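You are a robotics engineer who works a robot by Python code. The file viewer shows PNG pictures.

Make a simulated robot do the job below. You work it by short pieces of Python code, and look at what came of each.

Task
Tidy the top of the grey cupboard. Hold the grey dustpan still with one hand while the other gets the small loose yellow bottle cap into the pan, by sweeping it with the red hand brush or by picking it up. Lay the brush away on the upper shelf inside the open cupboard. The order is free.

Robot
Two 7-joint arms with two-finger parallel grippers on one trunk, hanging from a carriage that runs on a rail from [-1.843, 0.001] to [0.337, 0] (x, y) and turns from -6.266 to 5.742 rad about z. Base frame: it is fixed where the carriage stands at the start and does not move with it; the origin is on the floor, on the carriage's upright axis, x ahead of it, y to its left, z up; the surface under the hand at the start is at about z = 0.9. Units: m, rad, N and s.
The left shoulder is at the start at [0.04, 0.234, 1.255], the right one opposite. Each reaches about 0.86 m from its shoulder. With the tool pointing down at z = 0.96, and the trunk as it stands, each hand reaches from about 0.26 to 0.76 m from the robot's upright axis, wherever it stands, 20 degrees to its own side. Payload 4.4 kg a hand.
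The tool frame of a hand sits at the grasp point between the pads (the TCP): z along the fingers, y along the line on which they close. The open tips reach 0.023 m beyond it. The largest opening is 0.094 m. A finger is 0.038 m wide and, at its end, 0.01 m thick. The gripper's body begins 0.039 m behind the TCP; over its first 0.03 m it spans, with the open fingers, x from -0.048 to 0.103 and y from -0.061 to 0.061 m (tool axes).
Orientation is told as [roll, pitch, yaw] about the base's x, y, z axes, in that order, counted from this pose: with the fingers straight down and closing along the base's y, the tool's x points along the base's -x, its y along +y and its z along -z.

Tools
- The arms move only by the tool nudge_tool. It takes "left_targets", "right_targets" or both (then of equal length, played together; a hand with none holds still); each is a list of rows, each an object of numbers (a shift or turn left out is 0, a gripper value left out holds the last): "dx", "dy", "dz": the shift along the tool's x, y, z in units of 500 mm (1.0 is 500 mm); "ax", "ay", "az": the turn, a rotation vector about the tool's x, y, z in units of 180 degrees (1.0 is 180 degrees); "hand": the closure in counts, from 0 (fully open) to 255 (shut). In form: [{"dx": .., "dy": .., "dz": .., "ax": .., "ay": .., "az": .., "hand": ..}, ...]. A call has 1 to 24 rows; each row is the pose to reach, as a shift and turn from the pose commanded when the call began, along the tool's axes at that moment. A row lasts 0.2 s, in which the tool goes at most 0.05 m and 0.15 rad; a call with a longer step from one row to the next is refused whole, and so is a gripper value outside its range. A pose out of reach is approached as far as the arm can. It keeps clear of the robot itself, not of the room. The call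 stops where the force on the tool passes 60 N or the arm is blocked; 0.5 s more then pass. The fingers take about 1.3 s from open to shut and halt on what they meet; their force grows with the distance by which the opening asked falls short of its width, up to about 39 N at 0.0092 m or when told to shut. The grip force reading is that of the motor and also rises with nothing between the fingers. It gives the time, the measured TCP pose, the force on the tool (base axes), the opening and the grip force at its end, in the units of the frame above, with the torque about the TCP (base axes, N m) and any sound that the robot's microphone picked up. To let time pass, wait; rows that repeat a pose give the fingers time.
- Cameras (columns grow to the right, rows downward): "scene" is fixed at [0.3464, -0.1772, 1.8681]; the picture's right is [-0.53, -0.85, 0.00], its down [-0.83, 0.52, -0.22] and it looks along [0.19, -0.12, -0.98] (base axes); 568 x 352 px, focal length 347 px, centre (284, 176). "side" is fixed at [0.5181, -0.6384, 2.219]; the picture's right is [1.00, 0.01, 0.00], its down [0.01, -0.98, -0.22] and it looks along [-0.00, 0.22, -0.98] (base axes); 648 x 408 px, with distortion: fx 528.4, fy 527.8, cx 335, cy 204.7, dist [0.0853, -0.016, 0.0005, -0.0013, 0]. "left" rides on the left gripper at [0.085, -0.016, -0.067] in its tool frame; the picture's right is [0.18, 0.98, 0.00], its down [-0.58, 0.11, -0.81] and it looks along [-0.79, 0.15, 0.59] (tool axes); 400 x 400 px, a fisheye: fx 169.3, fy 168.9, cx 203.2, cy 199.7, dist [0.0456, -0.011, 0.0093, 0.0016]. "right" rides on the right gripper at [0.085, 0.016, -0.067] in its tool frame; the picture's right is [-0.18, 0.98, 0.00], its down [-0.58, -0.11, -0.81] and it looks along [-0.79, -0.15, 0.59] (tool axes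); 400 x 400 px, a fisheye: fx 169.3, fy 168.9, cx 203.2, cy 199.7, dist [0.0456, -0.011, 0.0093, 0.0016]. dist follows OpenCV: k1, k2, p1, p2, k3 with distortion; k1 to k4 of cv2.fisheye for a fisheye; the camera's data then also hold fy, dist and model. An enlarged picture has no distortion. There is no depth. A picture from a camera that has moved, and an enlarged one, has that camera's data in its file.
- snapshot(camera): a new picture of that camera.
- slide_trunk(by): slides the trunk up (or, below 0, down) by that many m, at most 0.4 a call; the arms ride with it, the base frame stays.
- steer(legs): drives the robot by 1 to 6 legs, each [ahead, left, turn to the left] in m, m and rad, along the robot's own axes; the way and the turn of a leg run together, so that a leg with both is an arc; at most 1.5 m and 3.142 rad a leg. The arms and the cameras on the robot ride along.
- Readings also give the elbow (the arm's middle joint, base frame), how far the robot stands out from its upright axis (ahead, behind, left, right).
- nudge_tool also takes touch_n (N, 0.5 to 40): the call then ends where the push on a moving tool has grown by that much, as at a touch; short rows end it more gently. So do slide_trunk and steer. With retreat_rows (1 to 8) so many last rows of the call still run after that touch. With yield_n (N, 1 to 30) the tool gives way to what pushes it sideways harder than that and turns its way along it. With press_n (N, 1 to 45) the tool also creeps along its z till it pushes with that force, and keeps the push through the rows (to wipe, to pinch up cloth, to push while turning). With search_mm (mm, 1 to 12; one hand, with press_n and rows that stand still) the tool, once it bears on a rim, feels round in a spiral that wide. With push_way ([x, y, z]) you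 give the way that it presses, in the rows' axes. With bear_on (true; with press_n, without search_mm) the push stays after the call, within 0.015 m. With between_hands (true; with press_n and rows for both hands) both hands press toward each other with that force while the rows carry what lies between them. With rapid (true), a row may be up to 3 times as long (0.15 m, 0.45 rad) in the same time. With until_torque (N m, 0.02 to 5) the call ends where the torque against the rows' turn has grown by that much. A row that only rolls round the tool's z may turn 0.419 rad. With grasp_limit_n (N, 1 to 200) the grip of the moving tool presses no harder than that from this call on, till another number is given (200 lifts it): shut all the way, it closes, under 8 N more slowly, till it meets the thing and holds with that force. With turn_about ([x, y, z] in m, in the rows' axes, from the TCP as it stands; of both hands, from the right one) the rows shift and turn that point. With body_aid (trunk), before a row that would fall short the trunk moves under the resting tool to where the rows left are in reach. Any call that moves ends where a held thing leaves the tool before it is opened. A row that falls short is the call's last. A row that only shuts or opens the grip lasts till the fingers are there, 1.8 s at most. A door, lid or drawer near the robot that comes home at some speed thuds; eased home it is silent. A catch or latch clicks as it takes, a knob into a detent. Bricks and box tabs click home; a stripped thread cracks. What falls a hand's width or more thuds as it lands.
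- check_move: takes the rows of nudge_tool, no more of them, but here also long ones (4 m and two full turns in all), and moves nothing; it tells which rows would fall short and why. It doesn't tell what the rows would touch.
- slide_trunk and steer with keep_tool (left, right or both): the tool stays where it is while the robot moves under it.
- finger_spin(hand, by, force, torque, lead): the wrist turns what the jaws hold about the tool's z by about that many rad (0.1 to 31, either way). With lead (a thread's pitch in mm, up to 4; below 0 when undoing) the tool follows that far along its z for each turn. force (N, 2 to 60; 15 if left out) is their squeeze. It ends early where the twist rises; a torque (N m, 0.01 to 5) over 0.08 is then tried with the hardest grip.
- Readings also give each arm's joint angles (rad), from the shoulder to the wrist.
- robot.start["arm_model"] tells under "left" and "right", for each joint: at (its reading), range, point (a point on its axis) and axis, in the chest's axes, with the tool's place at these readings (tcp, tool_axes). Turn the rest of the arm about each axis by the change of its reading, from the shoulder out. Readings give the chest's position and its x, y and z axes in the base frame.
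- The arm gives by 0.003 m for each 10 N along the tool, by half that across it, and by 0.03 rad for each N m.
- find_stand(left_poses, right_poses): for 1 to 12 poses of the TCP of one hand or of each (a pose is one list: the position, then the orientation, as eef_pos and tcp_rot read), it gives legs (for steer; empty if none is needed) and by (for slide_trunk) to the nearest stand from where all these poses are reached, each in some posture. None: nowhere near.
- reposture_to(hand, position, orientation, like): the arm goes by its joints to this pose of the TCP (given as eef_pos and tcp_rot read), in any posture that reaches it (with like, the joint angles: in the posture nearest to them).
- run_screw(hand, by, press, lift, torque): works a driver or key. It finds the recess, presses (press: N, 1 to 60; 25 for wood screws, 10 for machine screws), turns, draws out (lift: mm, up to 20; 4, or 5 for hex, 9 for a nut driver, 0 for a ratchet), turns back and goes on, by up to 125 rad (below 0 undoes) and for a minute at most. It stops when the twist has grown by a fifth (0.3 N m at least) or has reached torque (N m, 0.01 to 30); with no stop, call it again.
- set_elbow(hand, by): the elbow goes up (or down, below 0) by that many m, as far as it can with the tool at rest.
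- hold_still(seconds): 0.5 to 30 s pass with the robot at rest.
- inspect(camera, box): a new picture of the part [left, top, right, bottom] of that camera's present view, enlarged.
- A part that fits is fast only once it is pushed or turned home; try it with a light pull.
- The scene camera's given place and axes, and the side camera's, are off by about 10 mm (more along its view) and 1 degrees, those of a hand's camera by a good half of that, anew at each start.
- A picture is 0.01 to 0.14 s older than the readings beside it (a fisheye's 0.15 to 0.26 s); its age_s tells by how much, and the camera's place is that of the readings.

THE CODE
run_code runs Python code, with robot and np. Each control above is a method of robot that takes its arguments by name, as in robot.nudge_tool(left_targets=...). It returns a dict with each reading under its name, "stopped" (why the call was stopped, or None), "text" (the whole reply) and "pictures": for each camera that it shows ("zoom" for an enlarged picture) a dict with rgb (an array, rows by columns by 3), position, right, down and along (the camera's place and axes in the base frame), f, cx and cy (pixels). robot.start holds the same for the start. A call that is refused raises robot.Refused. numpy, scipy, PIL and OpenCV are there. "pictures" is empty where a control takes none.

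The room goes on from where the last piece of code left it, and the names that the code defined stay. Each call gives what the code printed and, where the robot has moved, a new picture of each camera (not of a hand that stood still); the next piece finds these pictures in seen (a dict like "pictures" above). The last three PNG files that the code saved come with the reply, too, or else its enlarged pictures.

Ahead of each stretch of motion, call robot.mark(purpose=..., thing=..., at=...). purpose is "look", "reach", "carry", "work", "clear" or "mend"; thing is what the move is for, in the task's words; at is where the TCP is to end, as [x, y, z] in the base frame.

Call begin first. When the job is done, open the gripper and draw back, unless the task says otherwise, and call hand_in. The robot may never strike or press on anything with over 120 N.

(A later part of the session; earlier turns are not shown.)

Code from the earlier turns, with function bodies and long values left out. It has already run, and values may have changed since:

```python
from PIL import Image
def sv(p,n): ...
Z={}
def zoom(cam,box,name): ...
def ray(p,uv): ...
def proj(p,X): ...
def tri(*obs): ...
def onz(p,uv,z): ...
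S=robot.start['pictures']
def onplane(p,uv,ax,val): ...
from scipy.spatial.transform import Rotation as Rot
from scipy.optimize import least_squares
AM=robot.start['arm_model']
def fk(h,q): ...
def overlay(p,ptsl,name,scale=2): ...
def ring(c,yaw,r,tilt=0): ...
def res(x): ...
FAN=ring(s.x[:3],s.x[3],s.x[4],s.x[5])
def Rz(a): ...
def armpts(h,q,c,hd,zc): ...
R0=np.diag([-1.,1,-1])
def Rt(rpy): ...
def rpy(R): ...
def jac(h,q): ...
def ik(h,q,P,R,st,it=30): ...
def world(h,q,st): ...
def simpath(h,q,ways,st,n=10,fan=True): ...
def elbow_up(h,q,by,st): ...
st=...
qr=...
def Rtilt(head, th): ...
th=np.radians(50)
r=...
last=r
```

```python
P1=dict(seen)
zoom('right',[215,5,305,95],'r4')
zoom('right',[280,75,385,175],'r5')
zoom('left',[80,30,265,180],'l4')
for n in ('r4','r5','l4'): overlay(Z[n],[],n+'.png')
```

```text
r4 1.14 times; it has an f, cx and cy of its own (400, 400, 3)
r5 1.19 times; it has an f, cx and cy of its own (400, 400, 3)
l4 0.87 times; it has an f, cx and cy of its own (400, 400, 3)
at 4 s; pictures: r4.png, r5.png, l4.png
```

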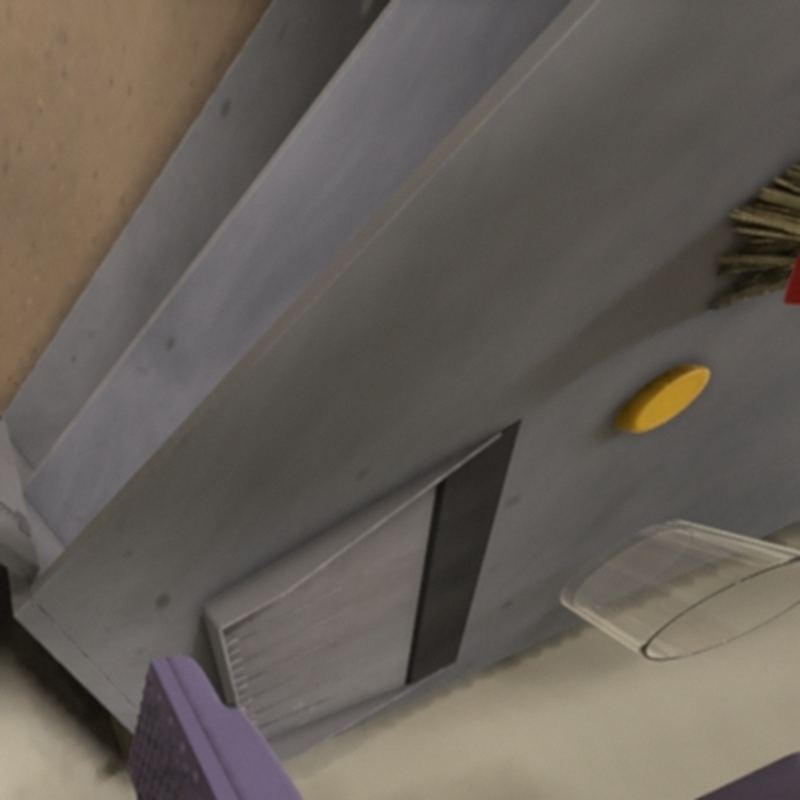

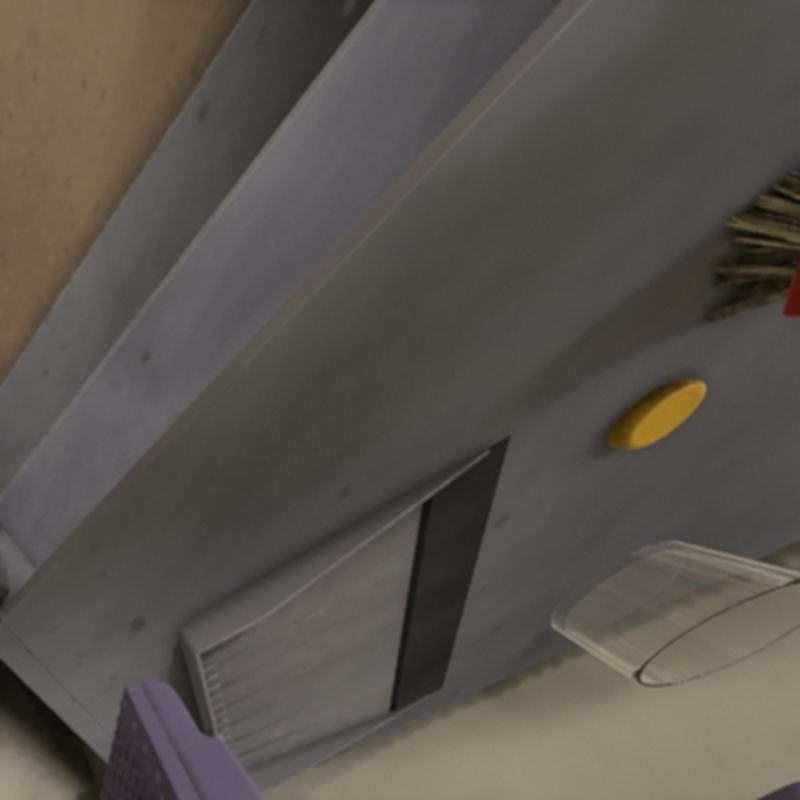

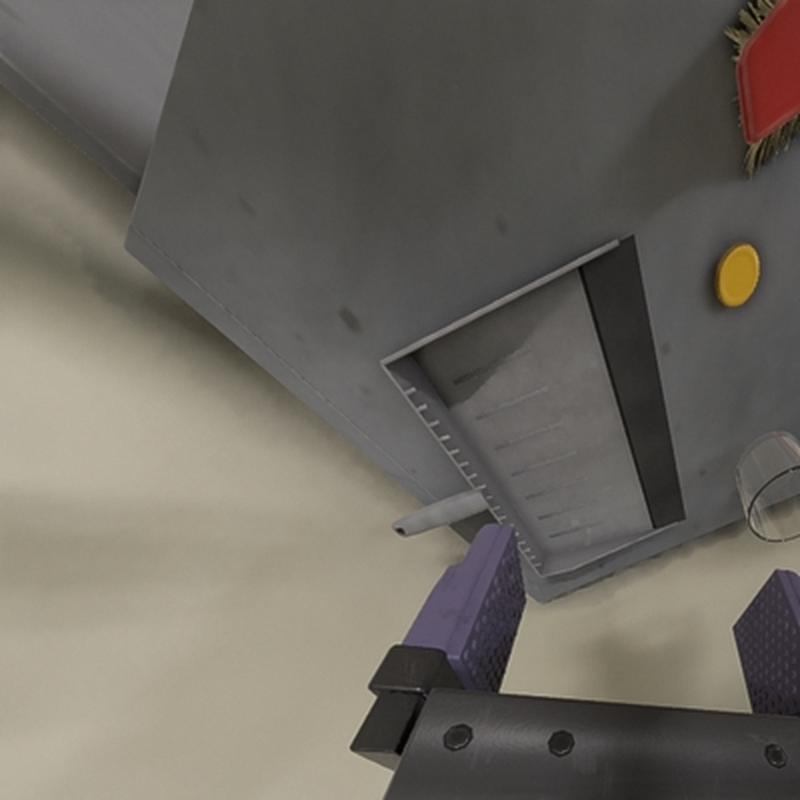

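```python
for uv in [(136,0),(2.5,207)]: print('floor',onplane(Z['r4'],uv,0,0.34))
for uv in [(196,0),(14,243)]: print('shelf',onplane(Z['r4'],uv,0,0.34),onplane(Z['r4'],uv,0,0.36))
for uv in [(299,0),(7,307)]: print('top',onplane(Z['r4'],uv,0,0.34),onz(Z['r4'],uv,0.9))
for k in S: Z['S'+k]=S[k]; Z['P1'+k]=P1[k]
def camof(n):
    for c in ('scene','side','left','right'):
        if n.endswith(c): return c
    return {'s':'side','c':'scene','l':'left','r':'right'}[n[0]]
h2=lambda u,v:(u/2-.25,v/2-.25)
OBS={
'cap':[('s1',(373,374)),('c1',(398,55)),('l1',(196,186)),('r2',(319,209)),('r4',h2(668,401)),('l4',h2(738,277))],
'bhole':[('s1',(301,47)),('c1',(126,299)),('l1',(350,184))],
'btip':[('s1',(300,349)),('c1',(428,116)),('l1',(169,139)),('l4',h2(745,101))],
'broot':[('s1',(301,194)),('c1',(280,207)),('l1',(266,165))],
'phole':[('s2',(278,371)),('c2',(449,97)),('r2',(71,265)),('l4',h2(400,529))],
'proot':[('s2',(301,249)),('c2',(341,138)),('r2',(140,262))],
'lipn':[('s2',(227,28)),('c2',(186,328)),('r2',(281,176)),('r4',h2(521,420)),('l4',h2(634,235)),('l1',(144,131))],
'lipf':[('s2',(453,75)),('c2',(107,125)),('r2',(241,294)),('l4',h2(685,520)),('l1',(184,254))],
'backn':[('s2',(181,228)),('c2',(389,244)),('r2',(131,187)),('l4',h2(381,362)),('r4',h2(218,626))],
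'backf':[('s2',(423,281)),('c2',(299,39)),('r2',(141,310)),('l4',h2(542,576))],
'cFR':[('s2',(42,363)),('Sscene',(444,158)),('Sright',(115,66)),('r4',h2(14,614)),('l4',h2(125,246)),('c4',(305,257))],
'cBR':[('s2',(494,372)),('Sscene',(359,40)),('l4',h2(541,603))],
'cFL':[('s1',(128,17)),('c3',(411,270))],
'cBL':[('s1',(611,26)),('P1scene',(149,160)),('l1',(328,286))],
'spot1':[('s2',(148,254)),('r2',(108,148)),('r4',h2(163,601)),('l4',h2(350,320))],
'spot2':[('s2',(178,102)),('r2',(222,148)),('r4',h2(363,472)),('l4',h2(502,225))],
}
CAMS=['scene','side','left','right'];CE={c:np.zeros(6) for c in CAMS}
def corr(p,e):
    M=np.stack([p['right'],p['down'],p['along']],1);q=dict(p);q['position']=p['position']+M@e[:3];M=M@Rot.from_rotvec(e[3:]).as_matrix();q['right'],q['down'],q['along']=M.T;return q
def C(n): return corr(Z[n],CE[camof(n)])
FLAT=['cFR','cBR','cFL','cBL','spot1','spot2']
KNOWN=[]
def BA(show=True):
    global PT,ZT
    names=list(OBS);x0=np.r_[np.zeros(24),0.9,np.concatenate([tri(*[(Z[n],uv) for n,uv in OBS[k]])[0] for k in names])]
    def f(x,pr=False):
        out=[];E={c:x[6*i:6*i+6] for i,c in enumerate(CAMS)}
        for c in CAMS:
            s=1 if c in('scene','side') else .55
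            out+=list(E[c]/(s*np.array([.007,.007,.014,.012,.012,.012])))
        out.append((x[24]-0.9)/0.004)
        for i,k in enumerate(names):
            X=x[25+3*i:28+3*i];rr=[]
            for n,uv in OBS[k]:
                d=proj(corr(Z[n],E[camof(n)]),X)[0]-uv;out+=list(d/1.0);rr.append(round(float(np.linalg.norm(d)),1))
            if k in FLAT: out.append((X[2]-x[24])/0.0007)
            if pr:print(k,X,rr)
        for n,uv,X,sg in KNOWN:
            d=proj(corr(Z[n],E[camof(n)]),X)[0]-uv;out+=list(d/sg)
            if pr:print('known',n,d)
        return np.array(out)
    s=least_squares(f,x0,loss='soft_l1',f_scale=2,x_scale=0.01)
    for i,c in enumerate(CAMS):CE[c]=s.x[6*i:6*i+6]
    PT={k:s.x[25+3*i:28+3*i] for i,k in enumerate(names)};ZT=s.x[24]
    if show: f(s.x,True);print(CE,ZT)
BA()
for uv in [(136,0),(2.5,207)]: print('floor',onplane(C('r4'),uv,0,PT['cFR'][0]))
for uv in [(196,0),(14,243)]: print('shelf',onplane(C('r4'),uv,0,PT['cFR'][0]),onplane(C('r4'),uv,0,PT['cFR'][0]+.02))
```

```text
floor [ 0.34   -0.0387 -0.1198]
floor [ 0.34   -0.6382 -0.1123]
shelf [ 0.34   -0.2092  0.5278] [ 0.36   -0.1683  0.4382]
shelf [ 0.34   -0.6371  0.5401] [ 0.36   -0.6448  0.452 ]
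top [ 0.34   -0.2998  0.8715] [ 0.3287 -0.3171  0.9   ]
top [ 0.34   -0.6955  0.8552] [ 0.3229 -0.6832  0.9   ]
cap [ 0.5632 -0.2883  0.9145] [1.2, 0.4, 0.8, 1.6, 0.2, 0.4]
bhole [ 0.4975 -0.0142  0.9758] [0.1, 0.2, 0.4]
btip [ 0.5002 -0.2787  0.956 ] [0.8, 1.4, 1.0, 0.2]
broot [ 0.4992 -0.1447  0.9643] [0.1, 1.0, 1.5]
phole [ 0.561  -0.692   0.9599] [0.3, 0.6, 0.3, 0.8]
proot [ 0.5835 -0.5784  0.9524] [0.3, 0.8, 1.0]
lipn [ 0.5088 -0.349   0.9025] [0.7, 0.2, 0.6, 0.5, 0.4, 1.0]
lipf [ 0.7429 -0.397   0.9019] [0.6, 0.6, 1.2, 0.1, 0.3]
backn [ 0.4666 -0.5589  0.9446] [0.3, 1.1, 0.5, 1.1, 0.9]
backf [ 0.701  -0.6071  0.9468] [0.4, 0.9, 1.4, 1.5]
cFR [ 0.3304 -0.6898  0.8994] [0.3, 1.8, 0.6, 0.9, 0.8, 0.6]
cBR [ 0.7764 -0.6925  0.8997] [0.4, 0.5, 1.5]
cFL [0.3365 0.052  0.8998] [0.2, 0.3]
cBL [0.7814 0.0477 0.8999] [0.3, 0.6, 2.3]
spot1 [ 0.4319 -0.5833  0.8998] [0.6, 0.7, 0.2, 0.3]
spot2 [ 0.4598 -0.4302  0.8999] [2.2, 1.3, 0.3, 0.4]
{'scene': array([-0.0002,  0.0016, -0.011 , -0.0164, -0.0235, -0.0038]), 'side': array([-0.0018, -0.004 ,  0.005 ,  0.0089, -0.0033, -0.0006]), 'left': array([-0.0013, -0.0026,  0.0035,  0.0031, -0.0092, -0.0036]), 'right': array([ 0.0004,  0.0041,  0.005 , -0.0055, -0.0007, -0.0003])} 0.8997352530684097
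floor [ 0.3304 -0.1043  0.0278]
floor [ 0.3304 -0.6417  0.0353]
shelf [ 0.3304 -0.2508  0.6007] [ 0.3504 -0.2109  0.5123]
shelf [ 0.3304 -0.6387  0.6129] [ 0.3504 -0.6467  0.5261]
at 4 s; pictures: none, as the robot has not moved
```

```python
def pose(h,r=None):
    r=r or last;return np.array(r[h+'_eef_pos']),Rt(r[h+'_tcp_rot'])
def cnt(w): return float(np.clip(255*(1-w/0.094),0,255))
def mkrows(h,poses,hands=None):
    p0,Rc=pose(h);rows=[]
    for i,(P,R) in enumerate(poses):
        d=Rc.T@(np.array(P)-p0)/0.5;a=Rot.from_matrix(Rc.T@R).as_rotvec()/np.pi
        row=dict(dx=d[0],dy=d[1],dz=d[2],ax=a[0],ay=a[1],az=a[2]);row={k:float(v) for k,v in row.items()}
        if hands is not None and hands[i] is not None: row['hand']=float(hands[i])
        rows.append(row)
    return rows
def ease(n,ramp=2):
    w=np.array([min(1,(i+1)/(ramp+1),(n-i)/(ramp+1)) for i in range(n)]);return np.cumsum(w)/w.sum()
from math import comb
def curve(h,ctrl,R1,n,ramp=2,rspan=(0,1)):
    p0,Rc=pose(h);Pc=np.vstack([p0]+[np.array(c,float) for c in ctrl]);m=len(Pc)-1
    t=np.linspace(0,1,400);B=sum(np.outer(comb(m,k)*t**k*(1-t)**(m-k),Pc[k]) for k in range(m+1))
    s=np.r_[0,np.cumsum(np.linalg.norm(np.diff(B,axis=0),axis=1))];s=s/max(s[-1],1e-9)
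    rv=Rot.from_matrix((R1 if R1 is not None else Rc)@Rc.T).as_rotvec();out=[]
    for u in ease(n,ramp):
        ur=np.clip((u-rspan[0])/(rspan[1]-rspan[0]),0,1)
        out.append((np.array([np.interp(u,s,B[:,k]) for k in range(3)]),Rot.from_rotvec(rv*ur).as_matrix()@Rc))
    return out
def steps(h,poses):
    P=[pose(h)]+poses
    return max(np.linalg.norm(P[i+1][0]-P[i][0]) for i in range(len(poses))),max(Rot.from_matrix(P[i+1][1]@P[i][1].T).magnitude() for i in range(len(poses)))
def brief(r,hs=('left','right')):
    print('t',r['time'],'stopped',r['stopped'],'robot',r['robot x, y, heading'],'chest',r['chest position'])
    for h in hs: print(h,'pos',r[h+'_eef_pos'],'rot',r[h+'_tcp_rot'],'F',r[h+'_force'],'T',r[h+'_torque'],'w',r[h+'_gripper_width'],'gf',r[h+'_gripper_force'],'\n   q',r[h+'_joint angles'],'elbow',r[h+'_elbow'])
    for l in r['text'].split('\n'):
        if not l.startswith(('time','left_','right_','trunk travel','robot x','stands','chest')): print('>>',l)
def go(L=None,R=None,lh=None,rh=None,**kw):
    global last
    a={}
    if L:a['left_targets']=mkrows('left',L,lh)
    if R:a['right_targets']=mkrows('right',R,rh)
    last=robot.nudge_tool(**a,**kw);brief(last);return last
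RP=Rt([0,0,np.radians(-101.5)]);RL=Rt([0,0,-0.673])
n=12
Rp=curve('right',[[0.54,-0.652,1.15],[0.569,-0.652,1.025]],RP,n)
Lp=curve('left',[[0.563,-0.295,1.12],[0.563,-0.288,1.0]],RL,n)
print(steps('right',Rp),steps('left',Lp))
hh=list(np.linspace(0,cnt(0.06),n+1)[1:])
ck=robot.check_move(left_targets=mkrows('left',Lp),right_targets=mkrows('right',Rp));print(ck['text'])
print(robot.check_move(left_targets=mkrows('left',Lp+[([0.563,-0.288,0.926],RL),([0.575,-0.36,0.98],RL),([0.59,-0.45,0.93],RL)]),right_targets=mkrows('right',Rp+[([0.569,-0.652,0.953],RP)]*3))['text'])
```

```text
(np.float64(0.04285428810422274), 0.11005095058291371) (np.float64(0.023042205987056173), 0.00022360679029641883)
every row is in reach
every row is in reach
at 4 s; pictures: scene, side
```

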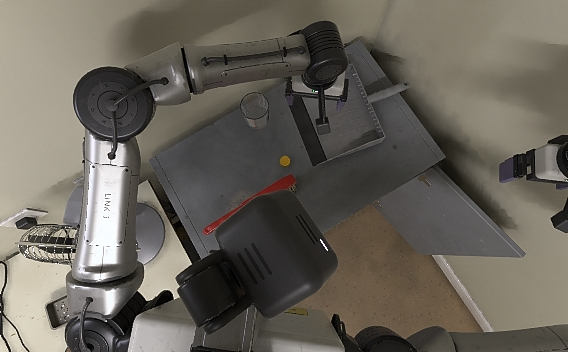

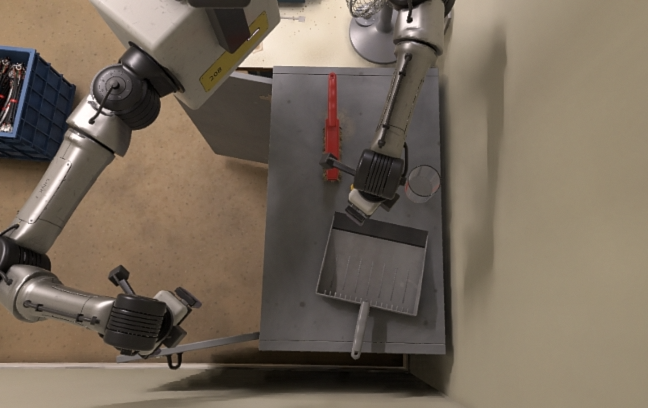

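```python
Lp=curve('left',[[0.563,-0.295,1.12],[0.563,-0.288,1.01]],RL,n)
robot.mark(purpose='reach',thing='grey dustpan',at=[0.569,-0.652,0.953])
r=go(Lp,Rp,hh,hh)
```

```text
t 7.0 stopped None robot [0.2208, 0.0001, -0.673] chest [0.2194, -0.0007, 1.2535]
left pos [0.5639, -0.288, 1.0108] rot [0.002, -0.002, -0.673] F [-0.2, 0.5, 0.1] T [0.02, 0.0, -0.01] w 0.0599 gf 0.0 
   q [1.874, 0.134, -2.171, 1.808, 1.778, -0.977, 1.515] elbow [0.6957, -0.0498, 1.3487]
right pos [0.5698, -0.6536, 1.024] rot [0.007, 0.002, -1.772] F [0.2, -0.5, -0.2] T [0.01, 0.0, -0.01] w 0.0595 gf 0.0 
   q [1.36, 0.541, -1.333, 0.993, 1.351, -1.573, 1.531] elbow [0.2588, -0.5431, 1.1899]
>> left joints allow a turn about the tool's z of: [4.538, -1.745]
>> right joints allow a turn about the tool's z of: [1.396, -4.538]
at 7 s; pictures: scene, right, left, side
```

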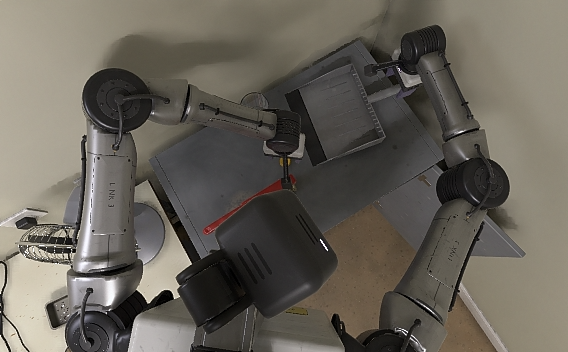

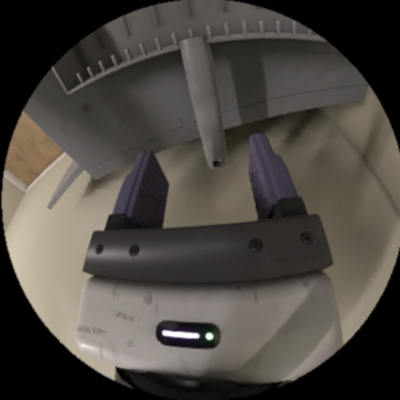

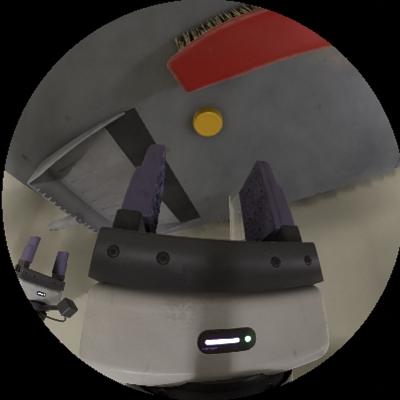

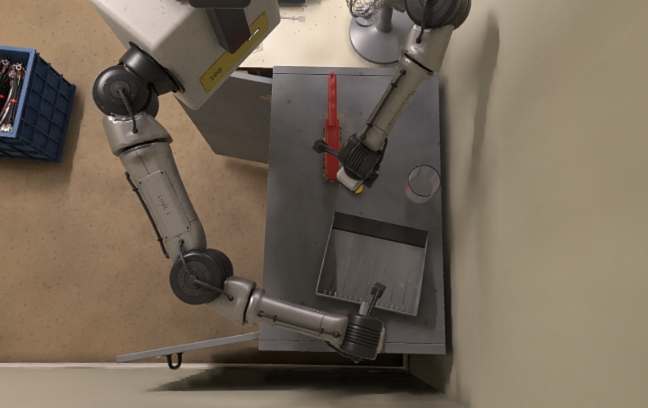

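```python
P2=dict(seen);R2=last
for k in P2: Z['P2'+k]=P2[k]
def tips(h,r):
    p,R=pose(h,r);w=r[h+'_gripper_width']/2
    return np.array([p+R@np.array([x,s*w,0.023]) for s in(-1,1) for x in (-0.019,0,0.019)])
for h in ('left','right'):
    overlay(C('P2'+h),[np.array(list(PT.values())),tips(h,R2)],h+'.png',3)
```

```text
at 7 s; pictures: left.png, right.png
```

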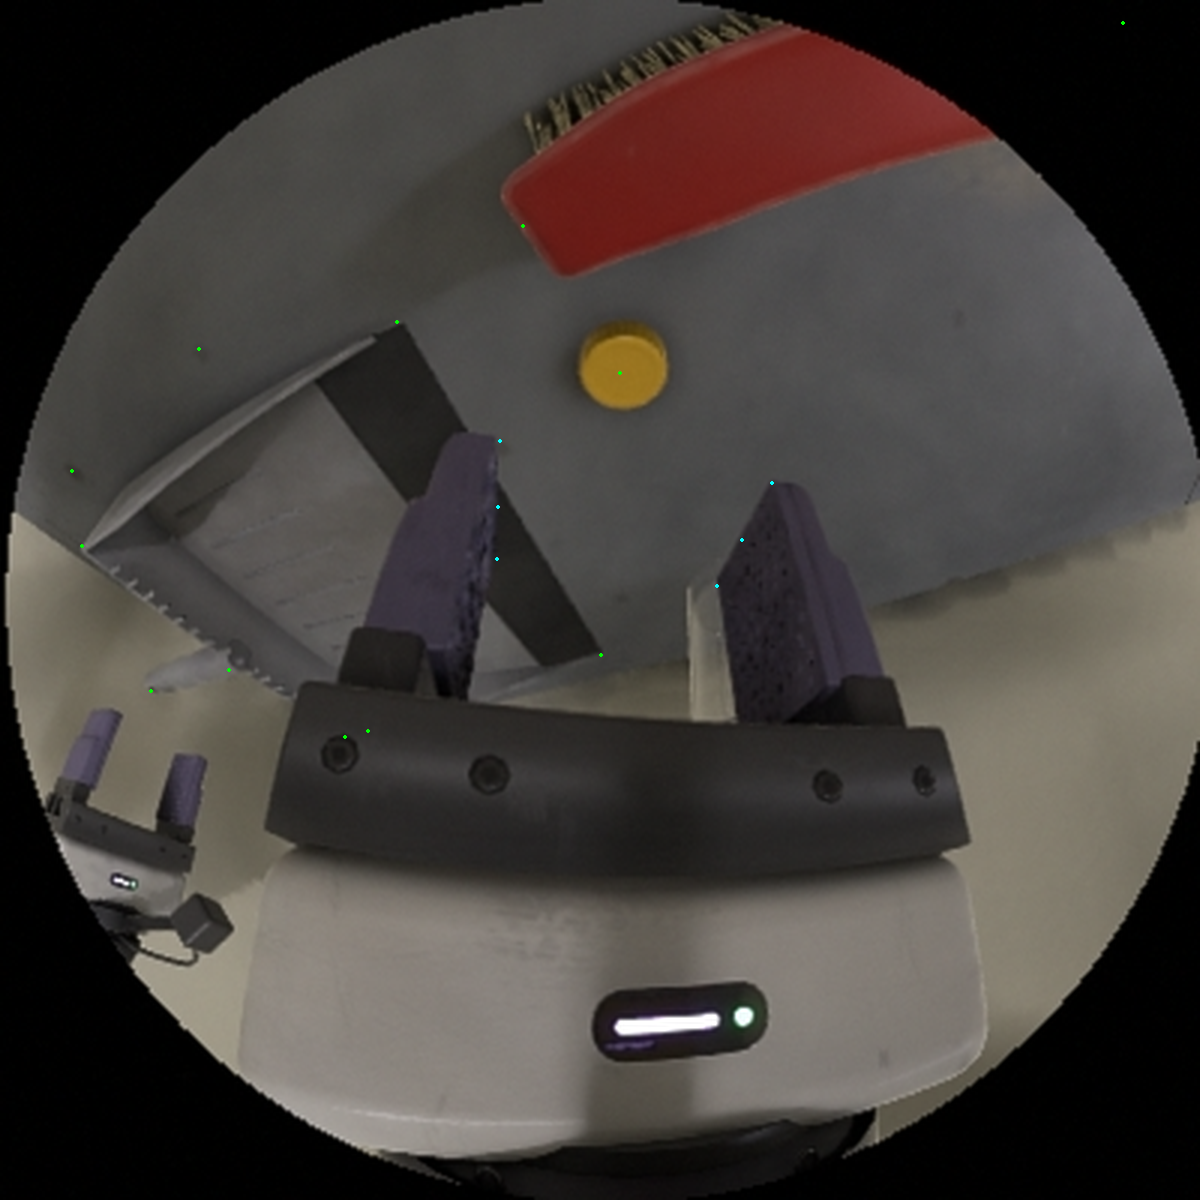

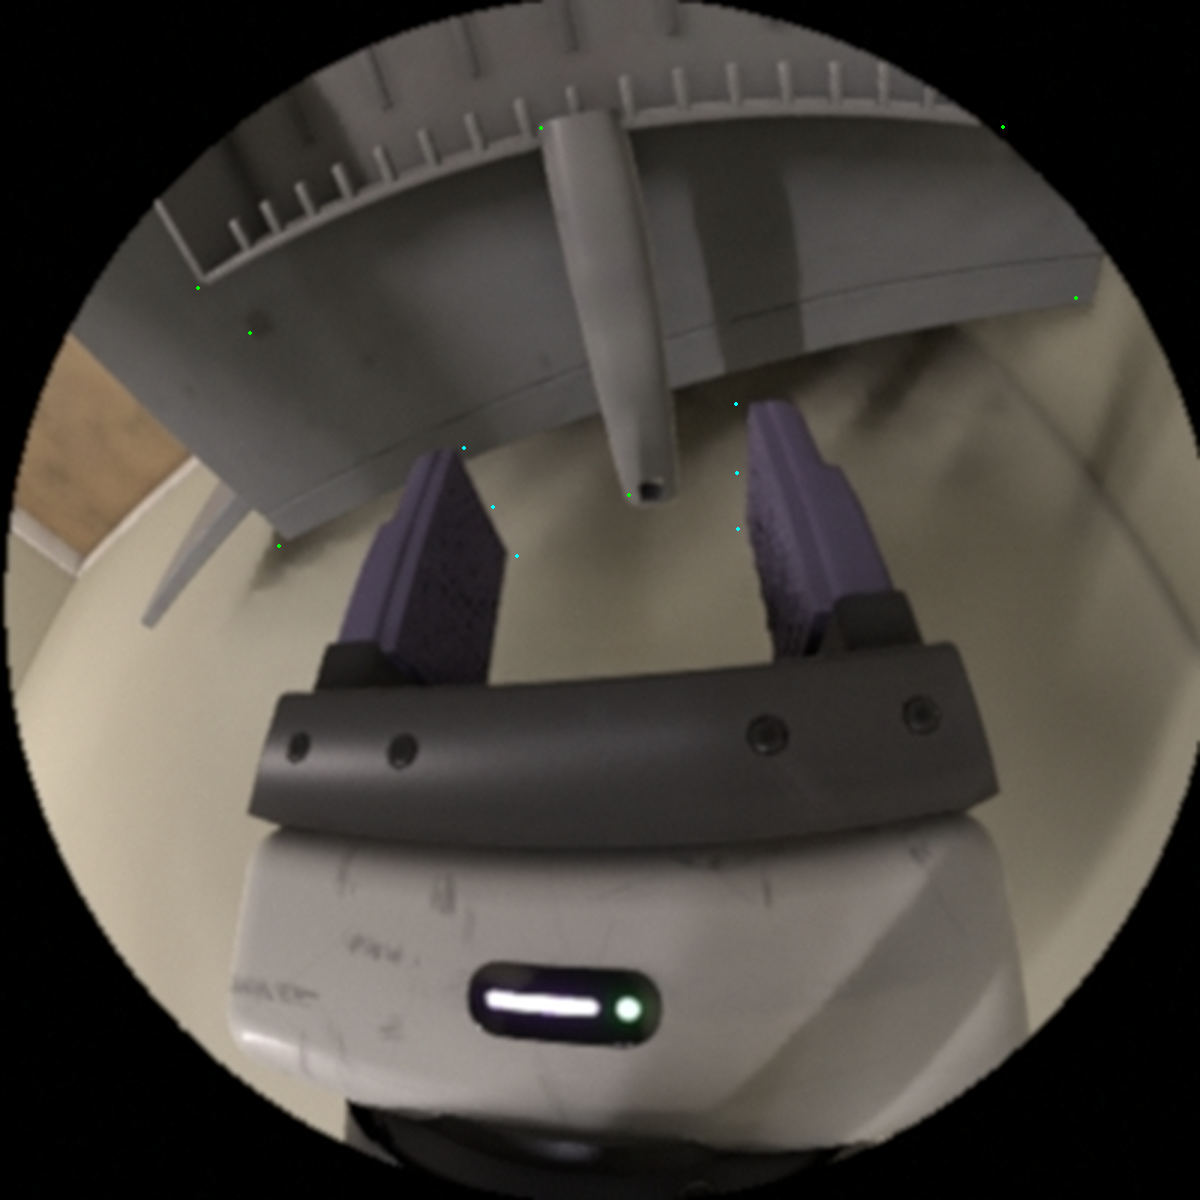

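```python
h3=lambda u,v:(u/3-.5,v/3-.5)
for k,uv in dict(cap=(624,372),btip=(530,234),lipn=(402,323),lipf=(602,656),backn=(85,551),spot1=(75,474)).items(): OBS[k].append(('P2left',h3(*uv)))
for k,uv in dict(phole=(651,489),proot=(578,115),backn=(205,284),spot1=(258,323),cFR=(287,540),cBR=(1091,305)).items(): OBS[k].append(('P2right',h3(*uv)))
tl=tips('left',R2);tr=tips('right',R2)
KNOWN[:]=[('P2left',h3(499,436),tl[2],1.),('P2left',h3(773,482),tl[5],1.),('P2left',h3(718,587),tl[3],1.),
 ('P2right',h3(457,448),tr[2],1.),('P2right',h3(507,552),tr[0],1.),('P2right',h3(748,402),tr[5],1.)]
BA()
for z in (0.945,0.95,0.955):
    a=[onz(C('P2right'),h3(*uv),z) for uv in [(548,180),(640,180),(575,310),(662,310),(608,440),(675,440)]]
    print(z,[( (a[i]+a[i+1])/2, round(np.linalg.norm(a[i]-a[i+1]),4)) for i in (0,2,4)])
```

```text
cap [ 0.5683 -0.2889  0.9084] [0.7, 0.7, 0.9, 2.1, 0.7, 0.7, 0.1]
bhole [ 0.5016 -0.0124  0.9715] [0.2, 0.2, 0.4]
btip [ 0.5044 -0.2793  0.9522] [0.8, 1.6, 0.6, 0.6, 0.8]
broot [ 0.5034 -0.144   0.9599] [0.2, 1.1, 1.4]
phole [ 0.5664 -0.6961  0.9557] [0.2, 0.7, 1.0, 1.3, 0.6]
proot [ 0.5898 -0.5816  0.9466] [1.3, 1.2, 1.2, 1.0]
lipn [ 0.5133 -0.3503  0.8967] [0.4, 0.4, 1.1, 0.4, 0.3, 1.0, 0.5]
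lipf [ 0.7493 -0.3984  0.899 ] [0.7, 0.4, 1.7, 0.2, 0.3, 0.7]
backn [ 0.4703 -0.5615  0.9429] [1.0, 1.7, 1.1, 1.2, 2.0, 0.9, 1.3]
backf [ 0.7073 -0.6103  0.9431] [0.4, 0.9, 1.0, 1.0]
cFR [ 0.3337 -0.6937  0.8952] [0.7, 1.8, 1.1, 1.2, 0.8, 0.5, 0.6]
cBR [ 0.7838 -0.6973  0.896 ] [0.5, 0.8, 1.3, 1.7]
cFL [0.3396 0.0534 0.8958] [0.1, 0.2]
cBL [0.7881 0.0499 0.8959] [0.3, 0.7, 2.6]
spot1 [ 0.4359 -0.586   0.8959] [0.3, 0.1, 0.4, 0.4, 0.7, 0.7]
spot2 [ 0.4637 -0.4323  0.8958] [2.2, 0.8, 0.9, 0.2]
known P2left [-1.0184  0.8929]
known P2left [ 0.5001 -0.194 ]
known P2left [ 0.0189 -0.5179]
known P2right [ 1.7314 -0.9033]
known P2right [3.472  1.5831]
known P2right [-1.2963 -0.2688]
{'scene': array([-0.0013,  0.0012, -0.0139, -0.0136, -0.0243, -0.0045]), 'side': array([-0.0008, -0.0044, -0.0027,  0.0071, -0.0006, -0.0017]), 'left': array([-0.0013, -0.0038,  0.0058, -0.0058, -0.0085, -0.002 ]), 'right': array([-0.0004,  0.003 ,  0.0087, -0.0094, -0.    , -0.0019])} 0.8957753133313525
0.945 [(array([ 0.5873, -0.5983,  0.945 ]), np.float64(0.0229)), (array([ 0.5791, -0.6354,  0.945 ]), np.float64(0.0248)), (array([ 0.5689, -0.6825,  0.945 ]), np.float64(0.0231))]
0.95 [(array([ 0.5877, -0.5977,  0.95  ]), np.float64(0.0221)), (array([ 0.5798, -0.6335,  0.95  ]), np.float64(0.0239)), (array([ 0.5699, -0.679 ,  0.95  ]), np.float64(0.0223))]
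0.955 [(array([ 0.5881, -0.5971,  0.955 ]), np.float64(0.0213)), (array([ 0.5804, -0.6317,  0.955 ]), np.float64(0.0231)), (array([ 0.5709, -0.6755,  0.955 ]), np.float64(0.0215))]
at 7 s; pictures: none, as the robot has not moved
```

```python
KNOWN[:]=[]
BA()
def crop_overlay(p,ptsl,box,scale,name):
    overlay(p,ptsl,name,scale);im=Image.open(name).crop([b*scale for b in box]);im.save(name)
for h in ('left','right'):
    crop_overlay(C('S'+h),[tips(h,robot.start)],[100,110,320,230],5,h+'.png')
sn=robot.snapshot(camera='right')['pictures']['right'];Z['Q2right']=sn
crop_overlay(C('Q2right'),[tips('right',R2),np.array(list(PT.values()))],[100,20,320,230],5,'q.png')
```

```text
cap [ 0.5675 -0.2884  0.9122] [1.1, 0.6, 0.8, 1.6, 0.4, 0.5, 0.4]
bhole [ 0.501  -0.0123  0.9744] [0.2, 0.2, 0.5]
btip [ 0.5039 -0.2789  0.9547] [0.7, 1.5, 0.8, 0.5, 0.8]
broot [ 0.5028 -0.1438  0.9629] [0.2, 1.0, 1.3]
phole [ 0.5655 -0.6953  0.9584] [0.2, 0.8, 0.7, 1.1, 0.3]
proot [ 0.5887 -0.5808  0.9503] [0.8, 1.0, 1.1, 0.7]
lipn [ 0.5128 -0.3497  0.8999] [0.5, 0.3, 0.7, 0.3, 0.2, 1.1, 0.1]
lipf [ 0.7485 -0.3979  0.9019] [0.6, 0.4, 1.5, 0.2, 0.3, 0.6]
backn [ 0.4698 -0.561   0.9456] [0.8, 1.7, 0.5, 1.1, 1.9, 0.8, 1.2]
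backf [ 0.7065 -0.6096  0.946 ] [0.4, 0.9, 1.1, 1.1]
cFR [ 0.3334 -0.693   0.8978] [0.6, 1.8, 0.9, 1.3, 0.8, 0.6, 0.9]
cBR [ 0.7831 -0.6964  0.8987] [0.5, 0.8, 1.3, 1.7]
cFL [0.3391 0.0537 0.8985] [0.1, 0.2]
cBL [0.7874 0.0502 0.8986] [0.3, 0.6, 2.6]
spot1 [ 0.4355 -0.5855  0.8986] [0.3, 0.5, 0.5, 0.4, 0.7, 0.9]
spot2 [ 0.4633 -0.4319  0.8985] [2.4, 1.3, 0.6, 0.2]
{'scene': array([-0.0008,  0.0014, -0.0161, -0.0135, -0.0248, -0.0043]), 'side': array([-0.0019, -0.0048, -0.0041,  0.0075, -0.0003, -0.0018]), 'left': array([-0.0009, -0.0023,  0.0039, -0.0059, -0.0087, -0.0025]), 'right': array([-0.0027,  0.0046,  0.0068, -0.0099,  0.0036,  0.001 ])} 0.8984777708703825
at 7 s; pictures: left.png, right.png, q.png
```

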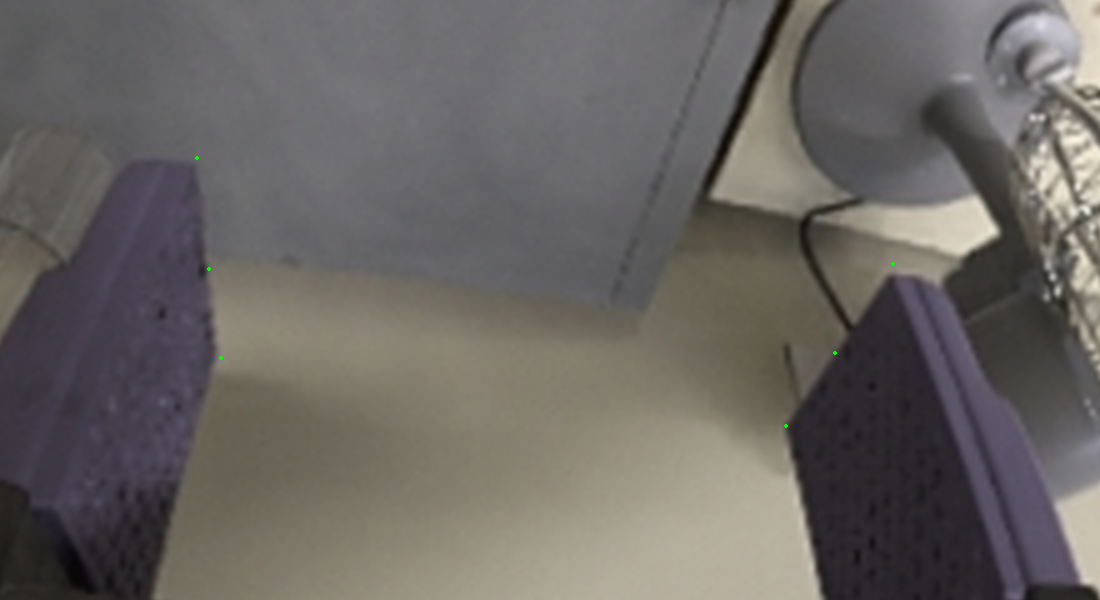

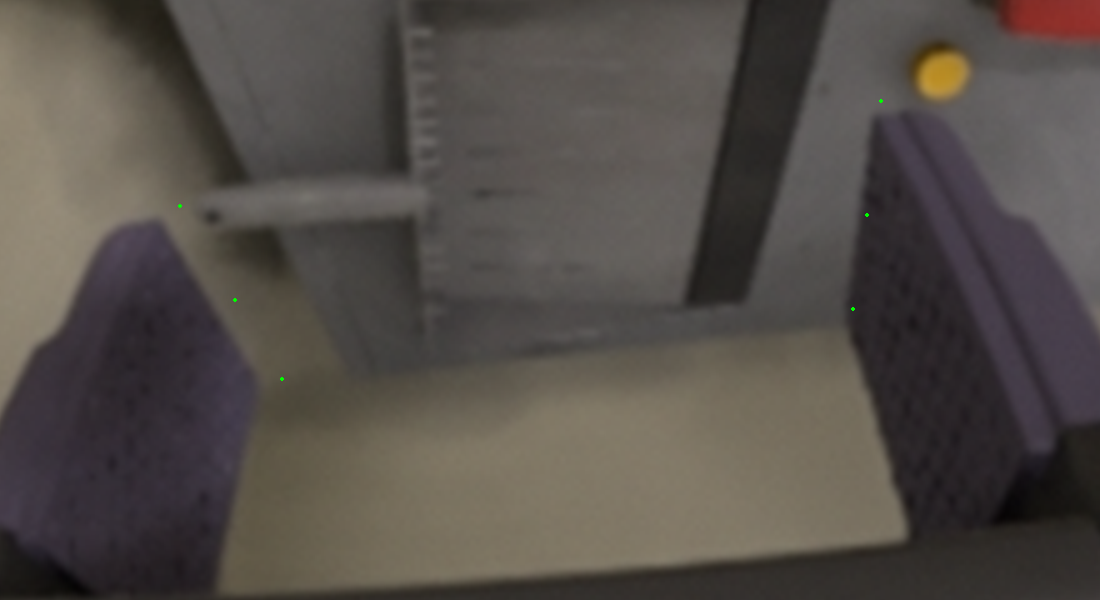

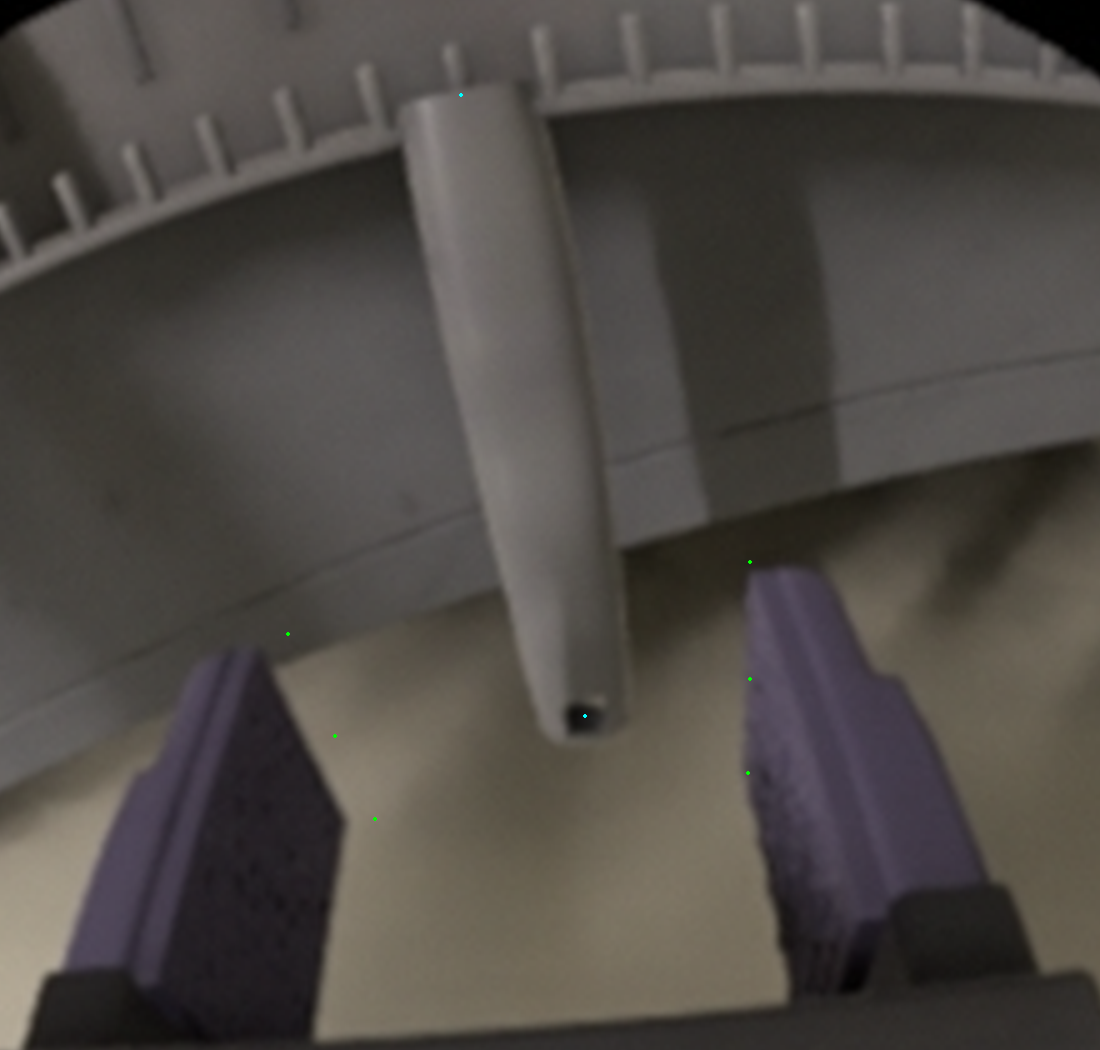

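```python
robot.mark(purpose='reach',thing='grey dustpan',at=[0.5755,-0.652,0.954])
Rp=curve('right',[[0.5752,-0.6515,0.99],[0.5752,-0.6515,0.954]],RP,4,ramp=1)
Rp=Rp+[Rp[-1]]
r=go(R=Rp,rh=[None,None,None,None,255],grasp_limit_n=20)
```

```text
t 10.7 stopped None robot [0.2208, 0.0001, -0.673] chest [0.2192, -0.0006, 1.2548]
left pos [0.5639, -0.2881, 1.011] rot [0.002, -0.002, -0.673] F [-0.1, -0.6, -0.2] T [0.01, -0.01, -0.01] w 0.0599 gf 0.0 
   q [1.874, 0.134, -2.171, 1.808, 1.777, -0.976, 1.515] elbow [0.6957, -0.0498, 1.3487]
right pos [0.5746, -0.65, 0.9546] rot [-0.005, -0.005, -1.773] F [0.4, 0.0, -0.7] T [0.02, -0.04, 0.03] w 0.022 gf 19.0 
   q [1.279, 0.483, -1.374, 0.888, 1.328, -1.457, 1.492] elbow [0.273, -0.5308, 1.1641]
>> right joints allow a turn about the tool's z of: [1.571, -4.363]
at 11 s; pictures: scene, right, side
```

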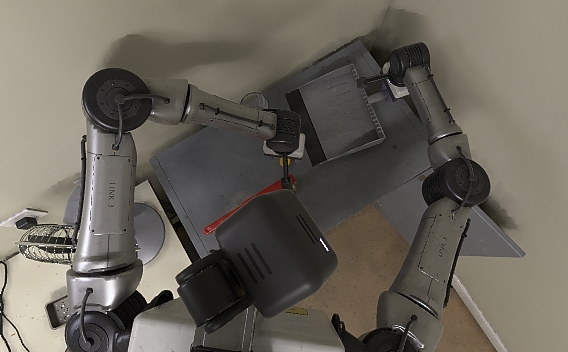

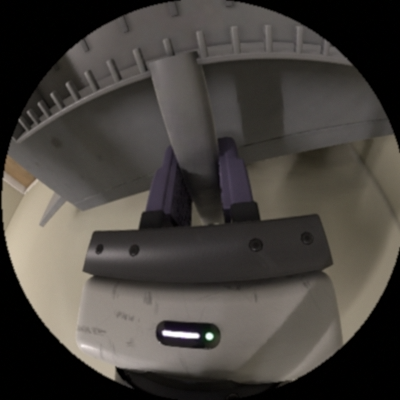

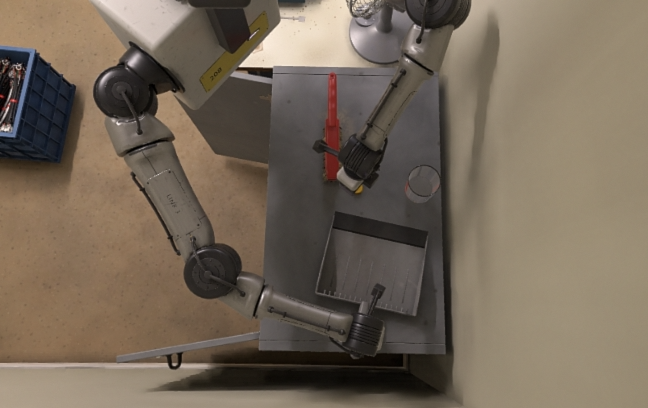

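```python
robot.mark(purpose='reach',thing='yellow bottle cap',at=[0.5677,-0.2886,0.9255])
Lp=[(np.array([0.5677,-0.2886,z]),RL) for z in (0.995,0.968,0.944,0.931,0.9255)]
r=go(L=Lp+[Lp[-1]],lh=[None]*5+[255],grasp_limit_n=13)
```

```text
t 14.9 stopped None robot [0.2208, 0.0001, -0.673] chest [0.2195, -0.0009, 1.2502]
left pos [0.5656, -0.2888, 0.925] rot [-0.004, 0.001, -0.674] F [-0.2, 0.6, -0.2] T [0.0, 0.03, 0.01] w 0.0307 gf 11.6 
   q [1.7, 0.117, -2.215, 1.726, 1.618, -0.929, 1.548] elbow [0.7015, -0.0579, 1.2803]
right pos [0.5748, -0.6501, 0.9546] rot [-0.004, -0.006, -1.775] F [0.8, 0.4, -0.3] T [-0.02, -0.09, 0.0] w 0.022 gf 19.1 
   q [1.285, 0.489, -1.372, 0.899, 1.328, -1.466, 1.497] elbow [0.2717, -0.5333, 1.1567]
>> left joints allow a turn about the tool's z of: [4.538, -1.571]
at 15 s; pictures: scene, left, side
```

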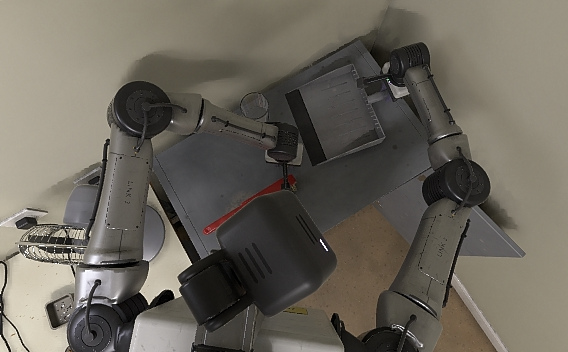

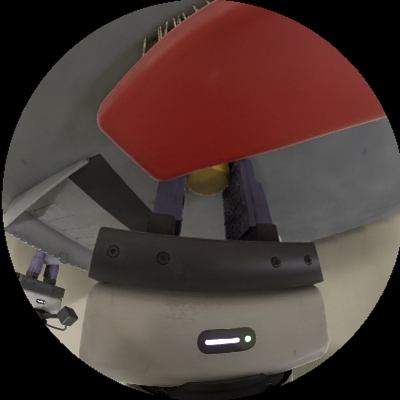

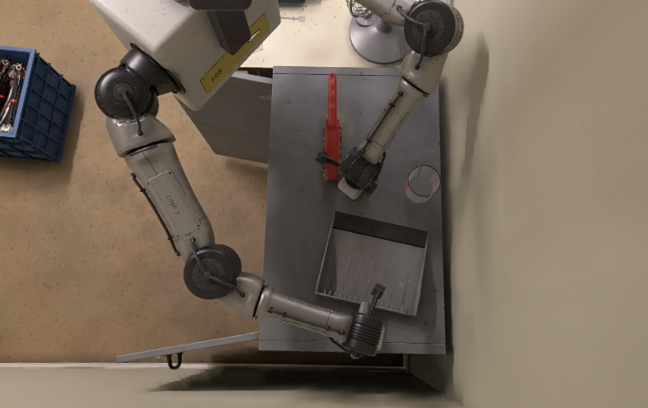

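```python
P3=dict(seen);Z['P3left']=P3['left']
tgt=np.array([0.596,-0.462,0.9295])
Lp=curve('left',[[0.567,-0.289,0.985],[0.596,-0.465,0.99],tgt+[0,0,0.005]],RL,8,ramp=2)+[(tgt,RL)]
print(steps('left',Lp),np.array([p for p,_ in Lp]))
ck=robot.check_move(left_targets=mkrows('left',Lp));print(ck['text'])
if 'every row' in ck['text']:
    robot.mark(purpose='carry',thing='yellow bottle cap',at=list(map(float,tgt)))
    r=go(L=Lp)
```

```text
(np.float64(0.035698555572876774), 0.0007070281553799697) [[ 0.5663 -0.2912  0.9366]
 [ 0.5692 -0.3067  0.954 ]
 [ 0.5749 -0.339   0.9677]
 [ 0.5809 -0.3738  0.9729]
 [ 0.5868 -0.409   0.9716]
 [ 0.5926 -0.4428  0.9619]
 [ 0.5955 -0.4598  0.9461]
 [ 0.596  -0.462   0.9345]
 [ 0.596  -0.462   0.9295]]
every row is in reach
t 17.0 stopped None robot [0.2208, 0.0001, -0.673] chest [0.2206, -0.0003, 1.2512]
left pos [0.5962, -0.4628, 0.9298] rot [0.004, 0.002, -0.674] F [0.0, 0.2, 2.6] T [-0.01, -0.01, 0.02] w 0.0307 gf 11.6 
   q [1.477, -0.253, -2.046, 0.777, 1.84, -1.199, 0.998] elbow [0.5982, -0.1571, 1.2062]
right pos [0.5747, -0.6502, 0.9546] rot [-0.004, -0.006, -1.775] F [-1.1, 0.9, 1.0] T [-0.19, -0.05, -0.04] w 0.022 gf 19.7 
   q [1.285, 0.487, -1.372, 0.897, 1.328, -1.464, 1.497] elbow [0.2723, -0.5319, 1.1615]
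>> left joints allow a turn about the tool's z of: [4.014, -2.094]
at 17 s; pictures: scene, left, side
```

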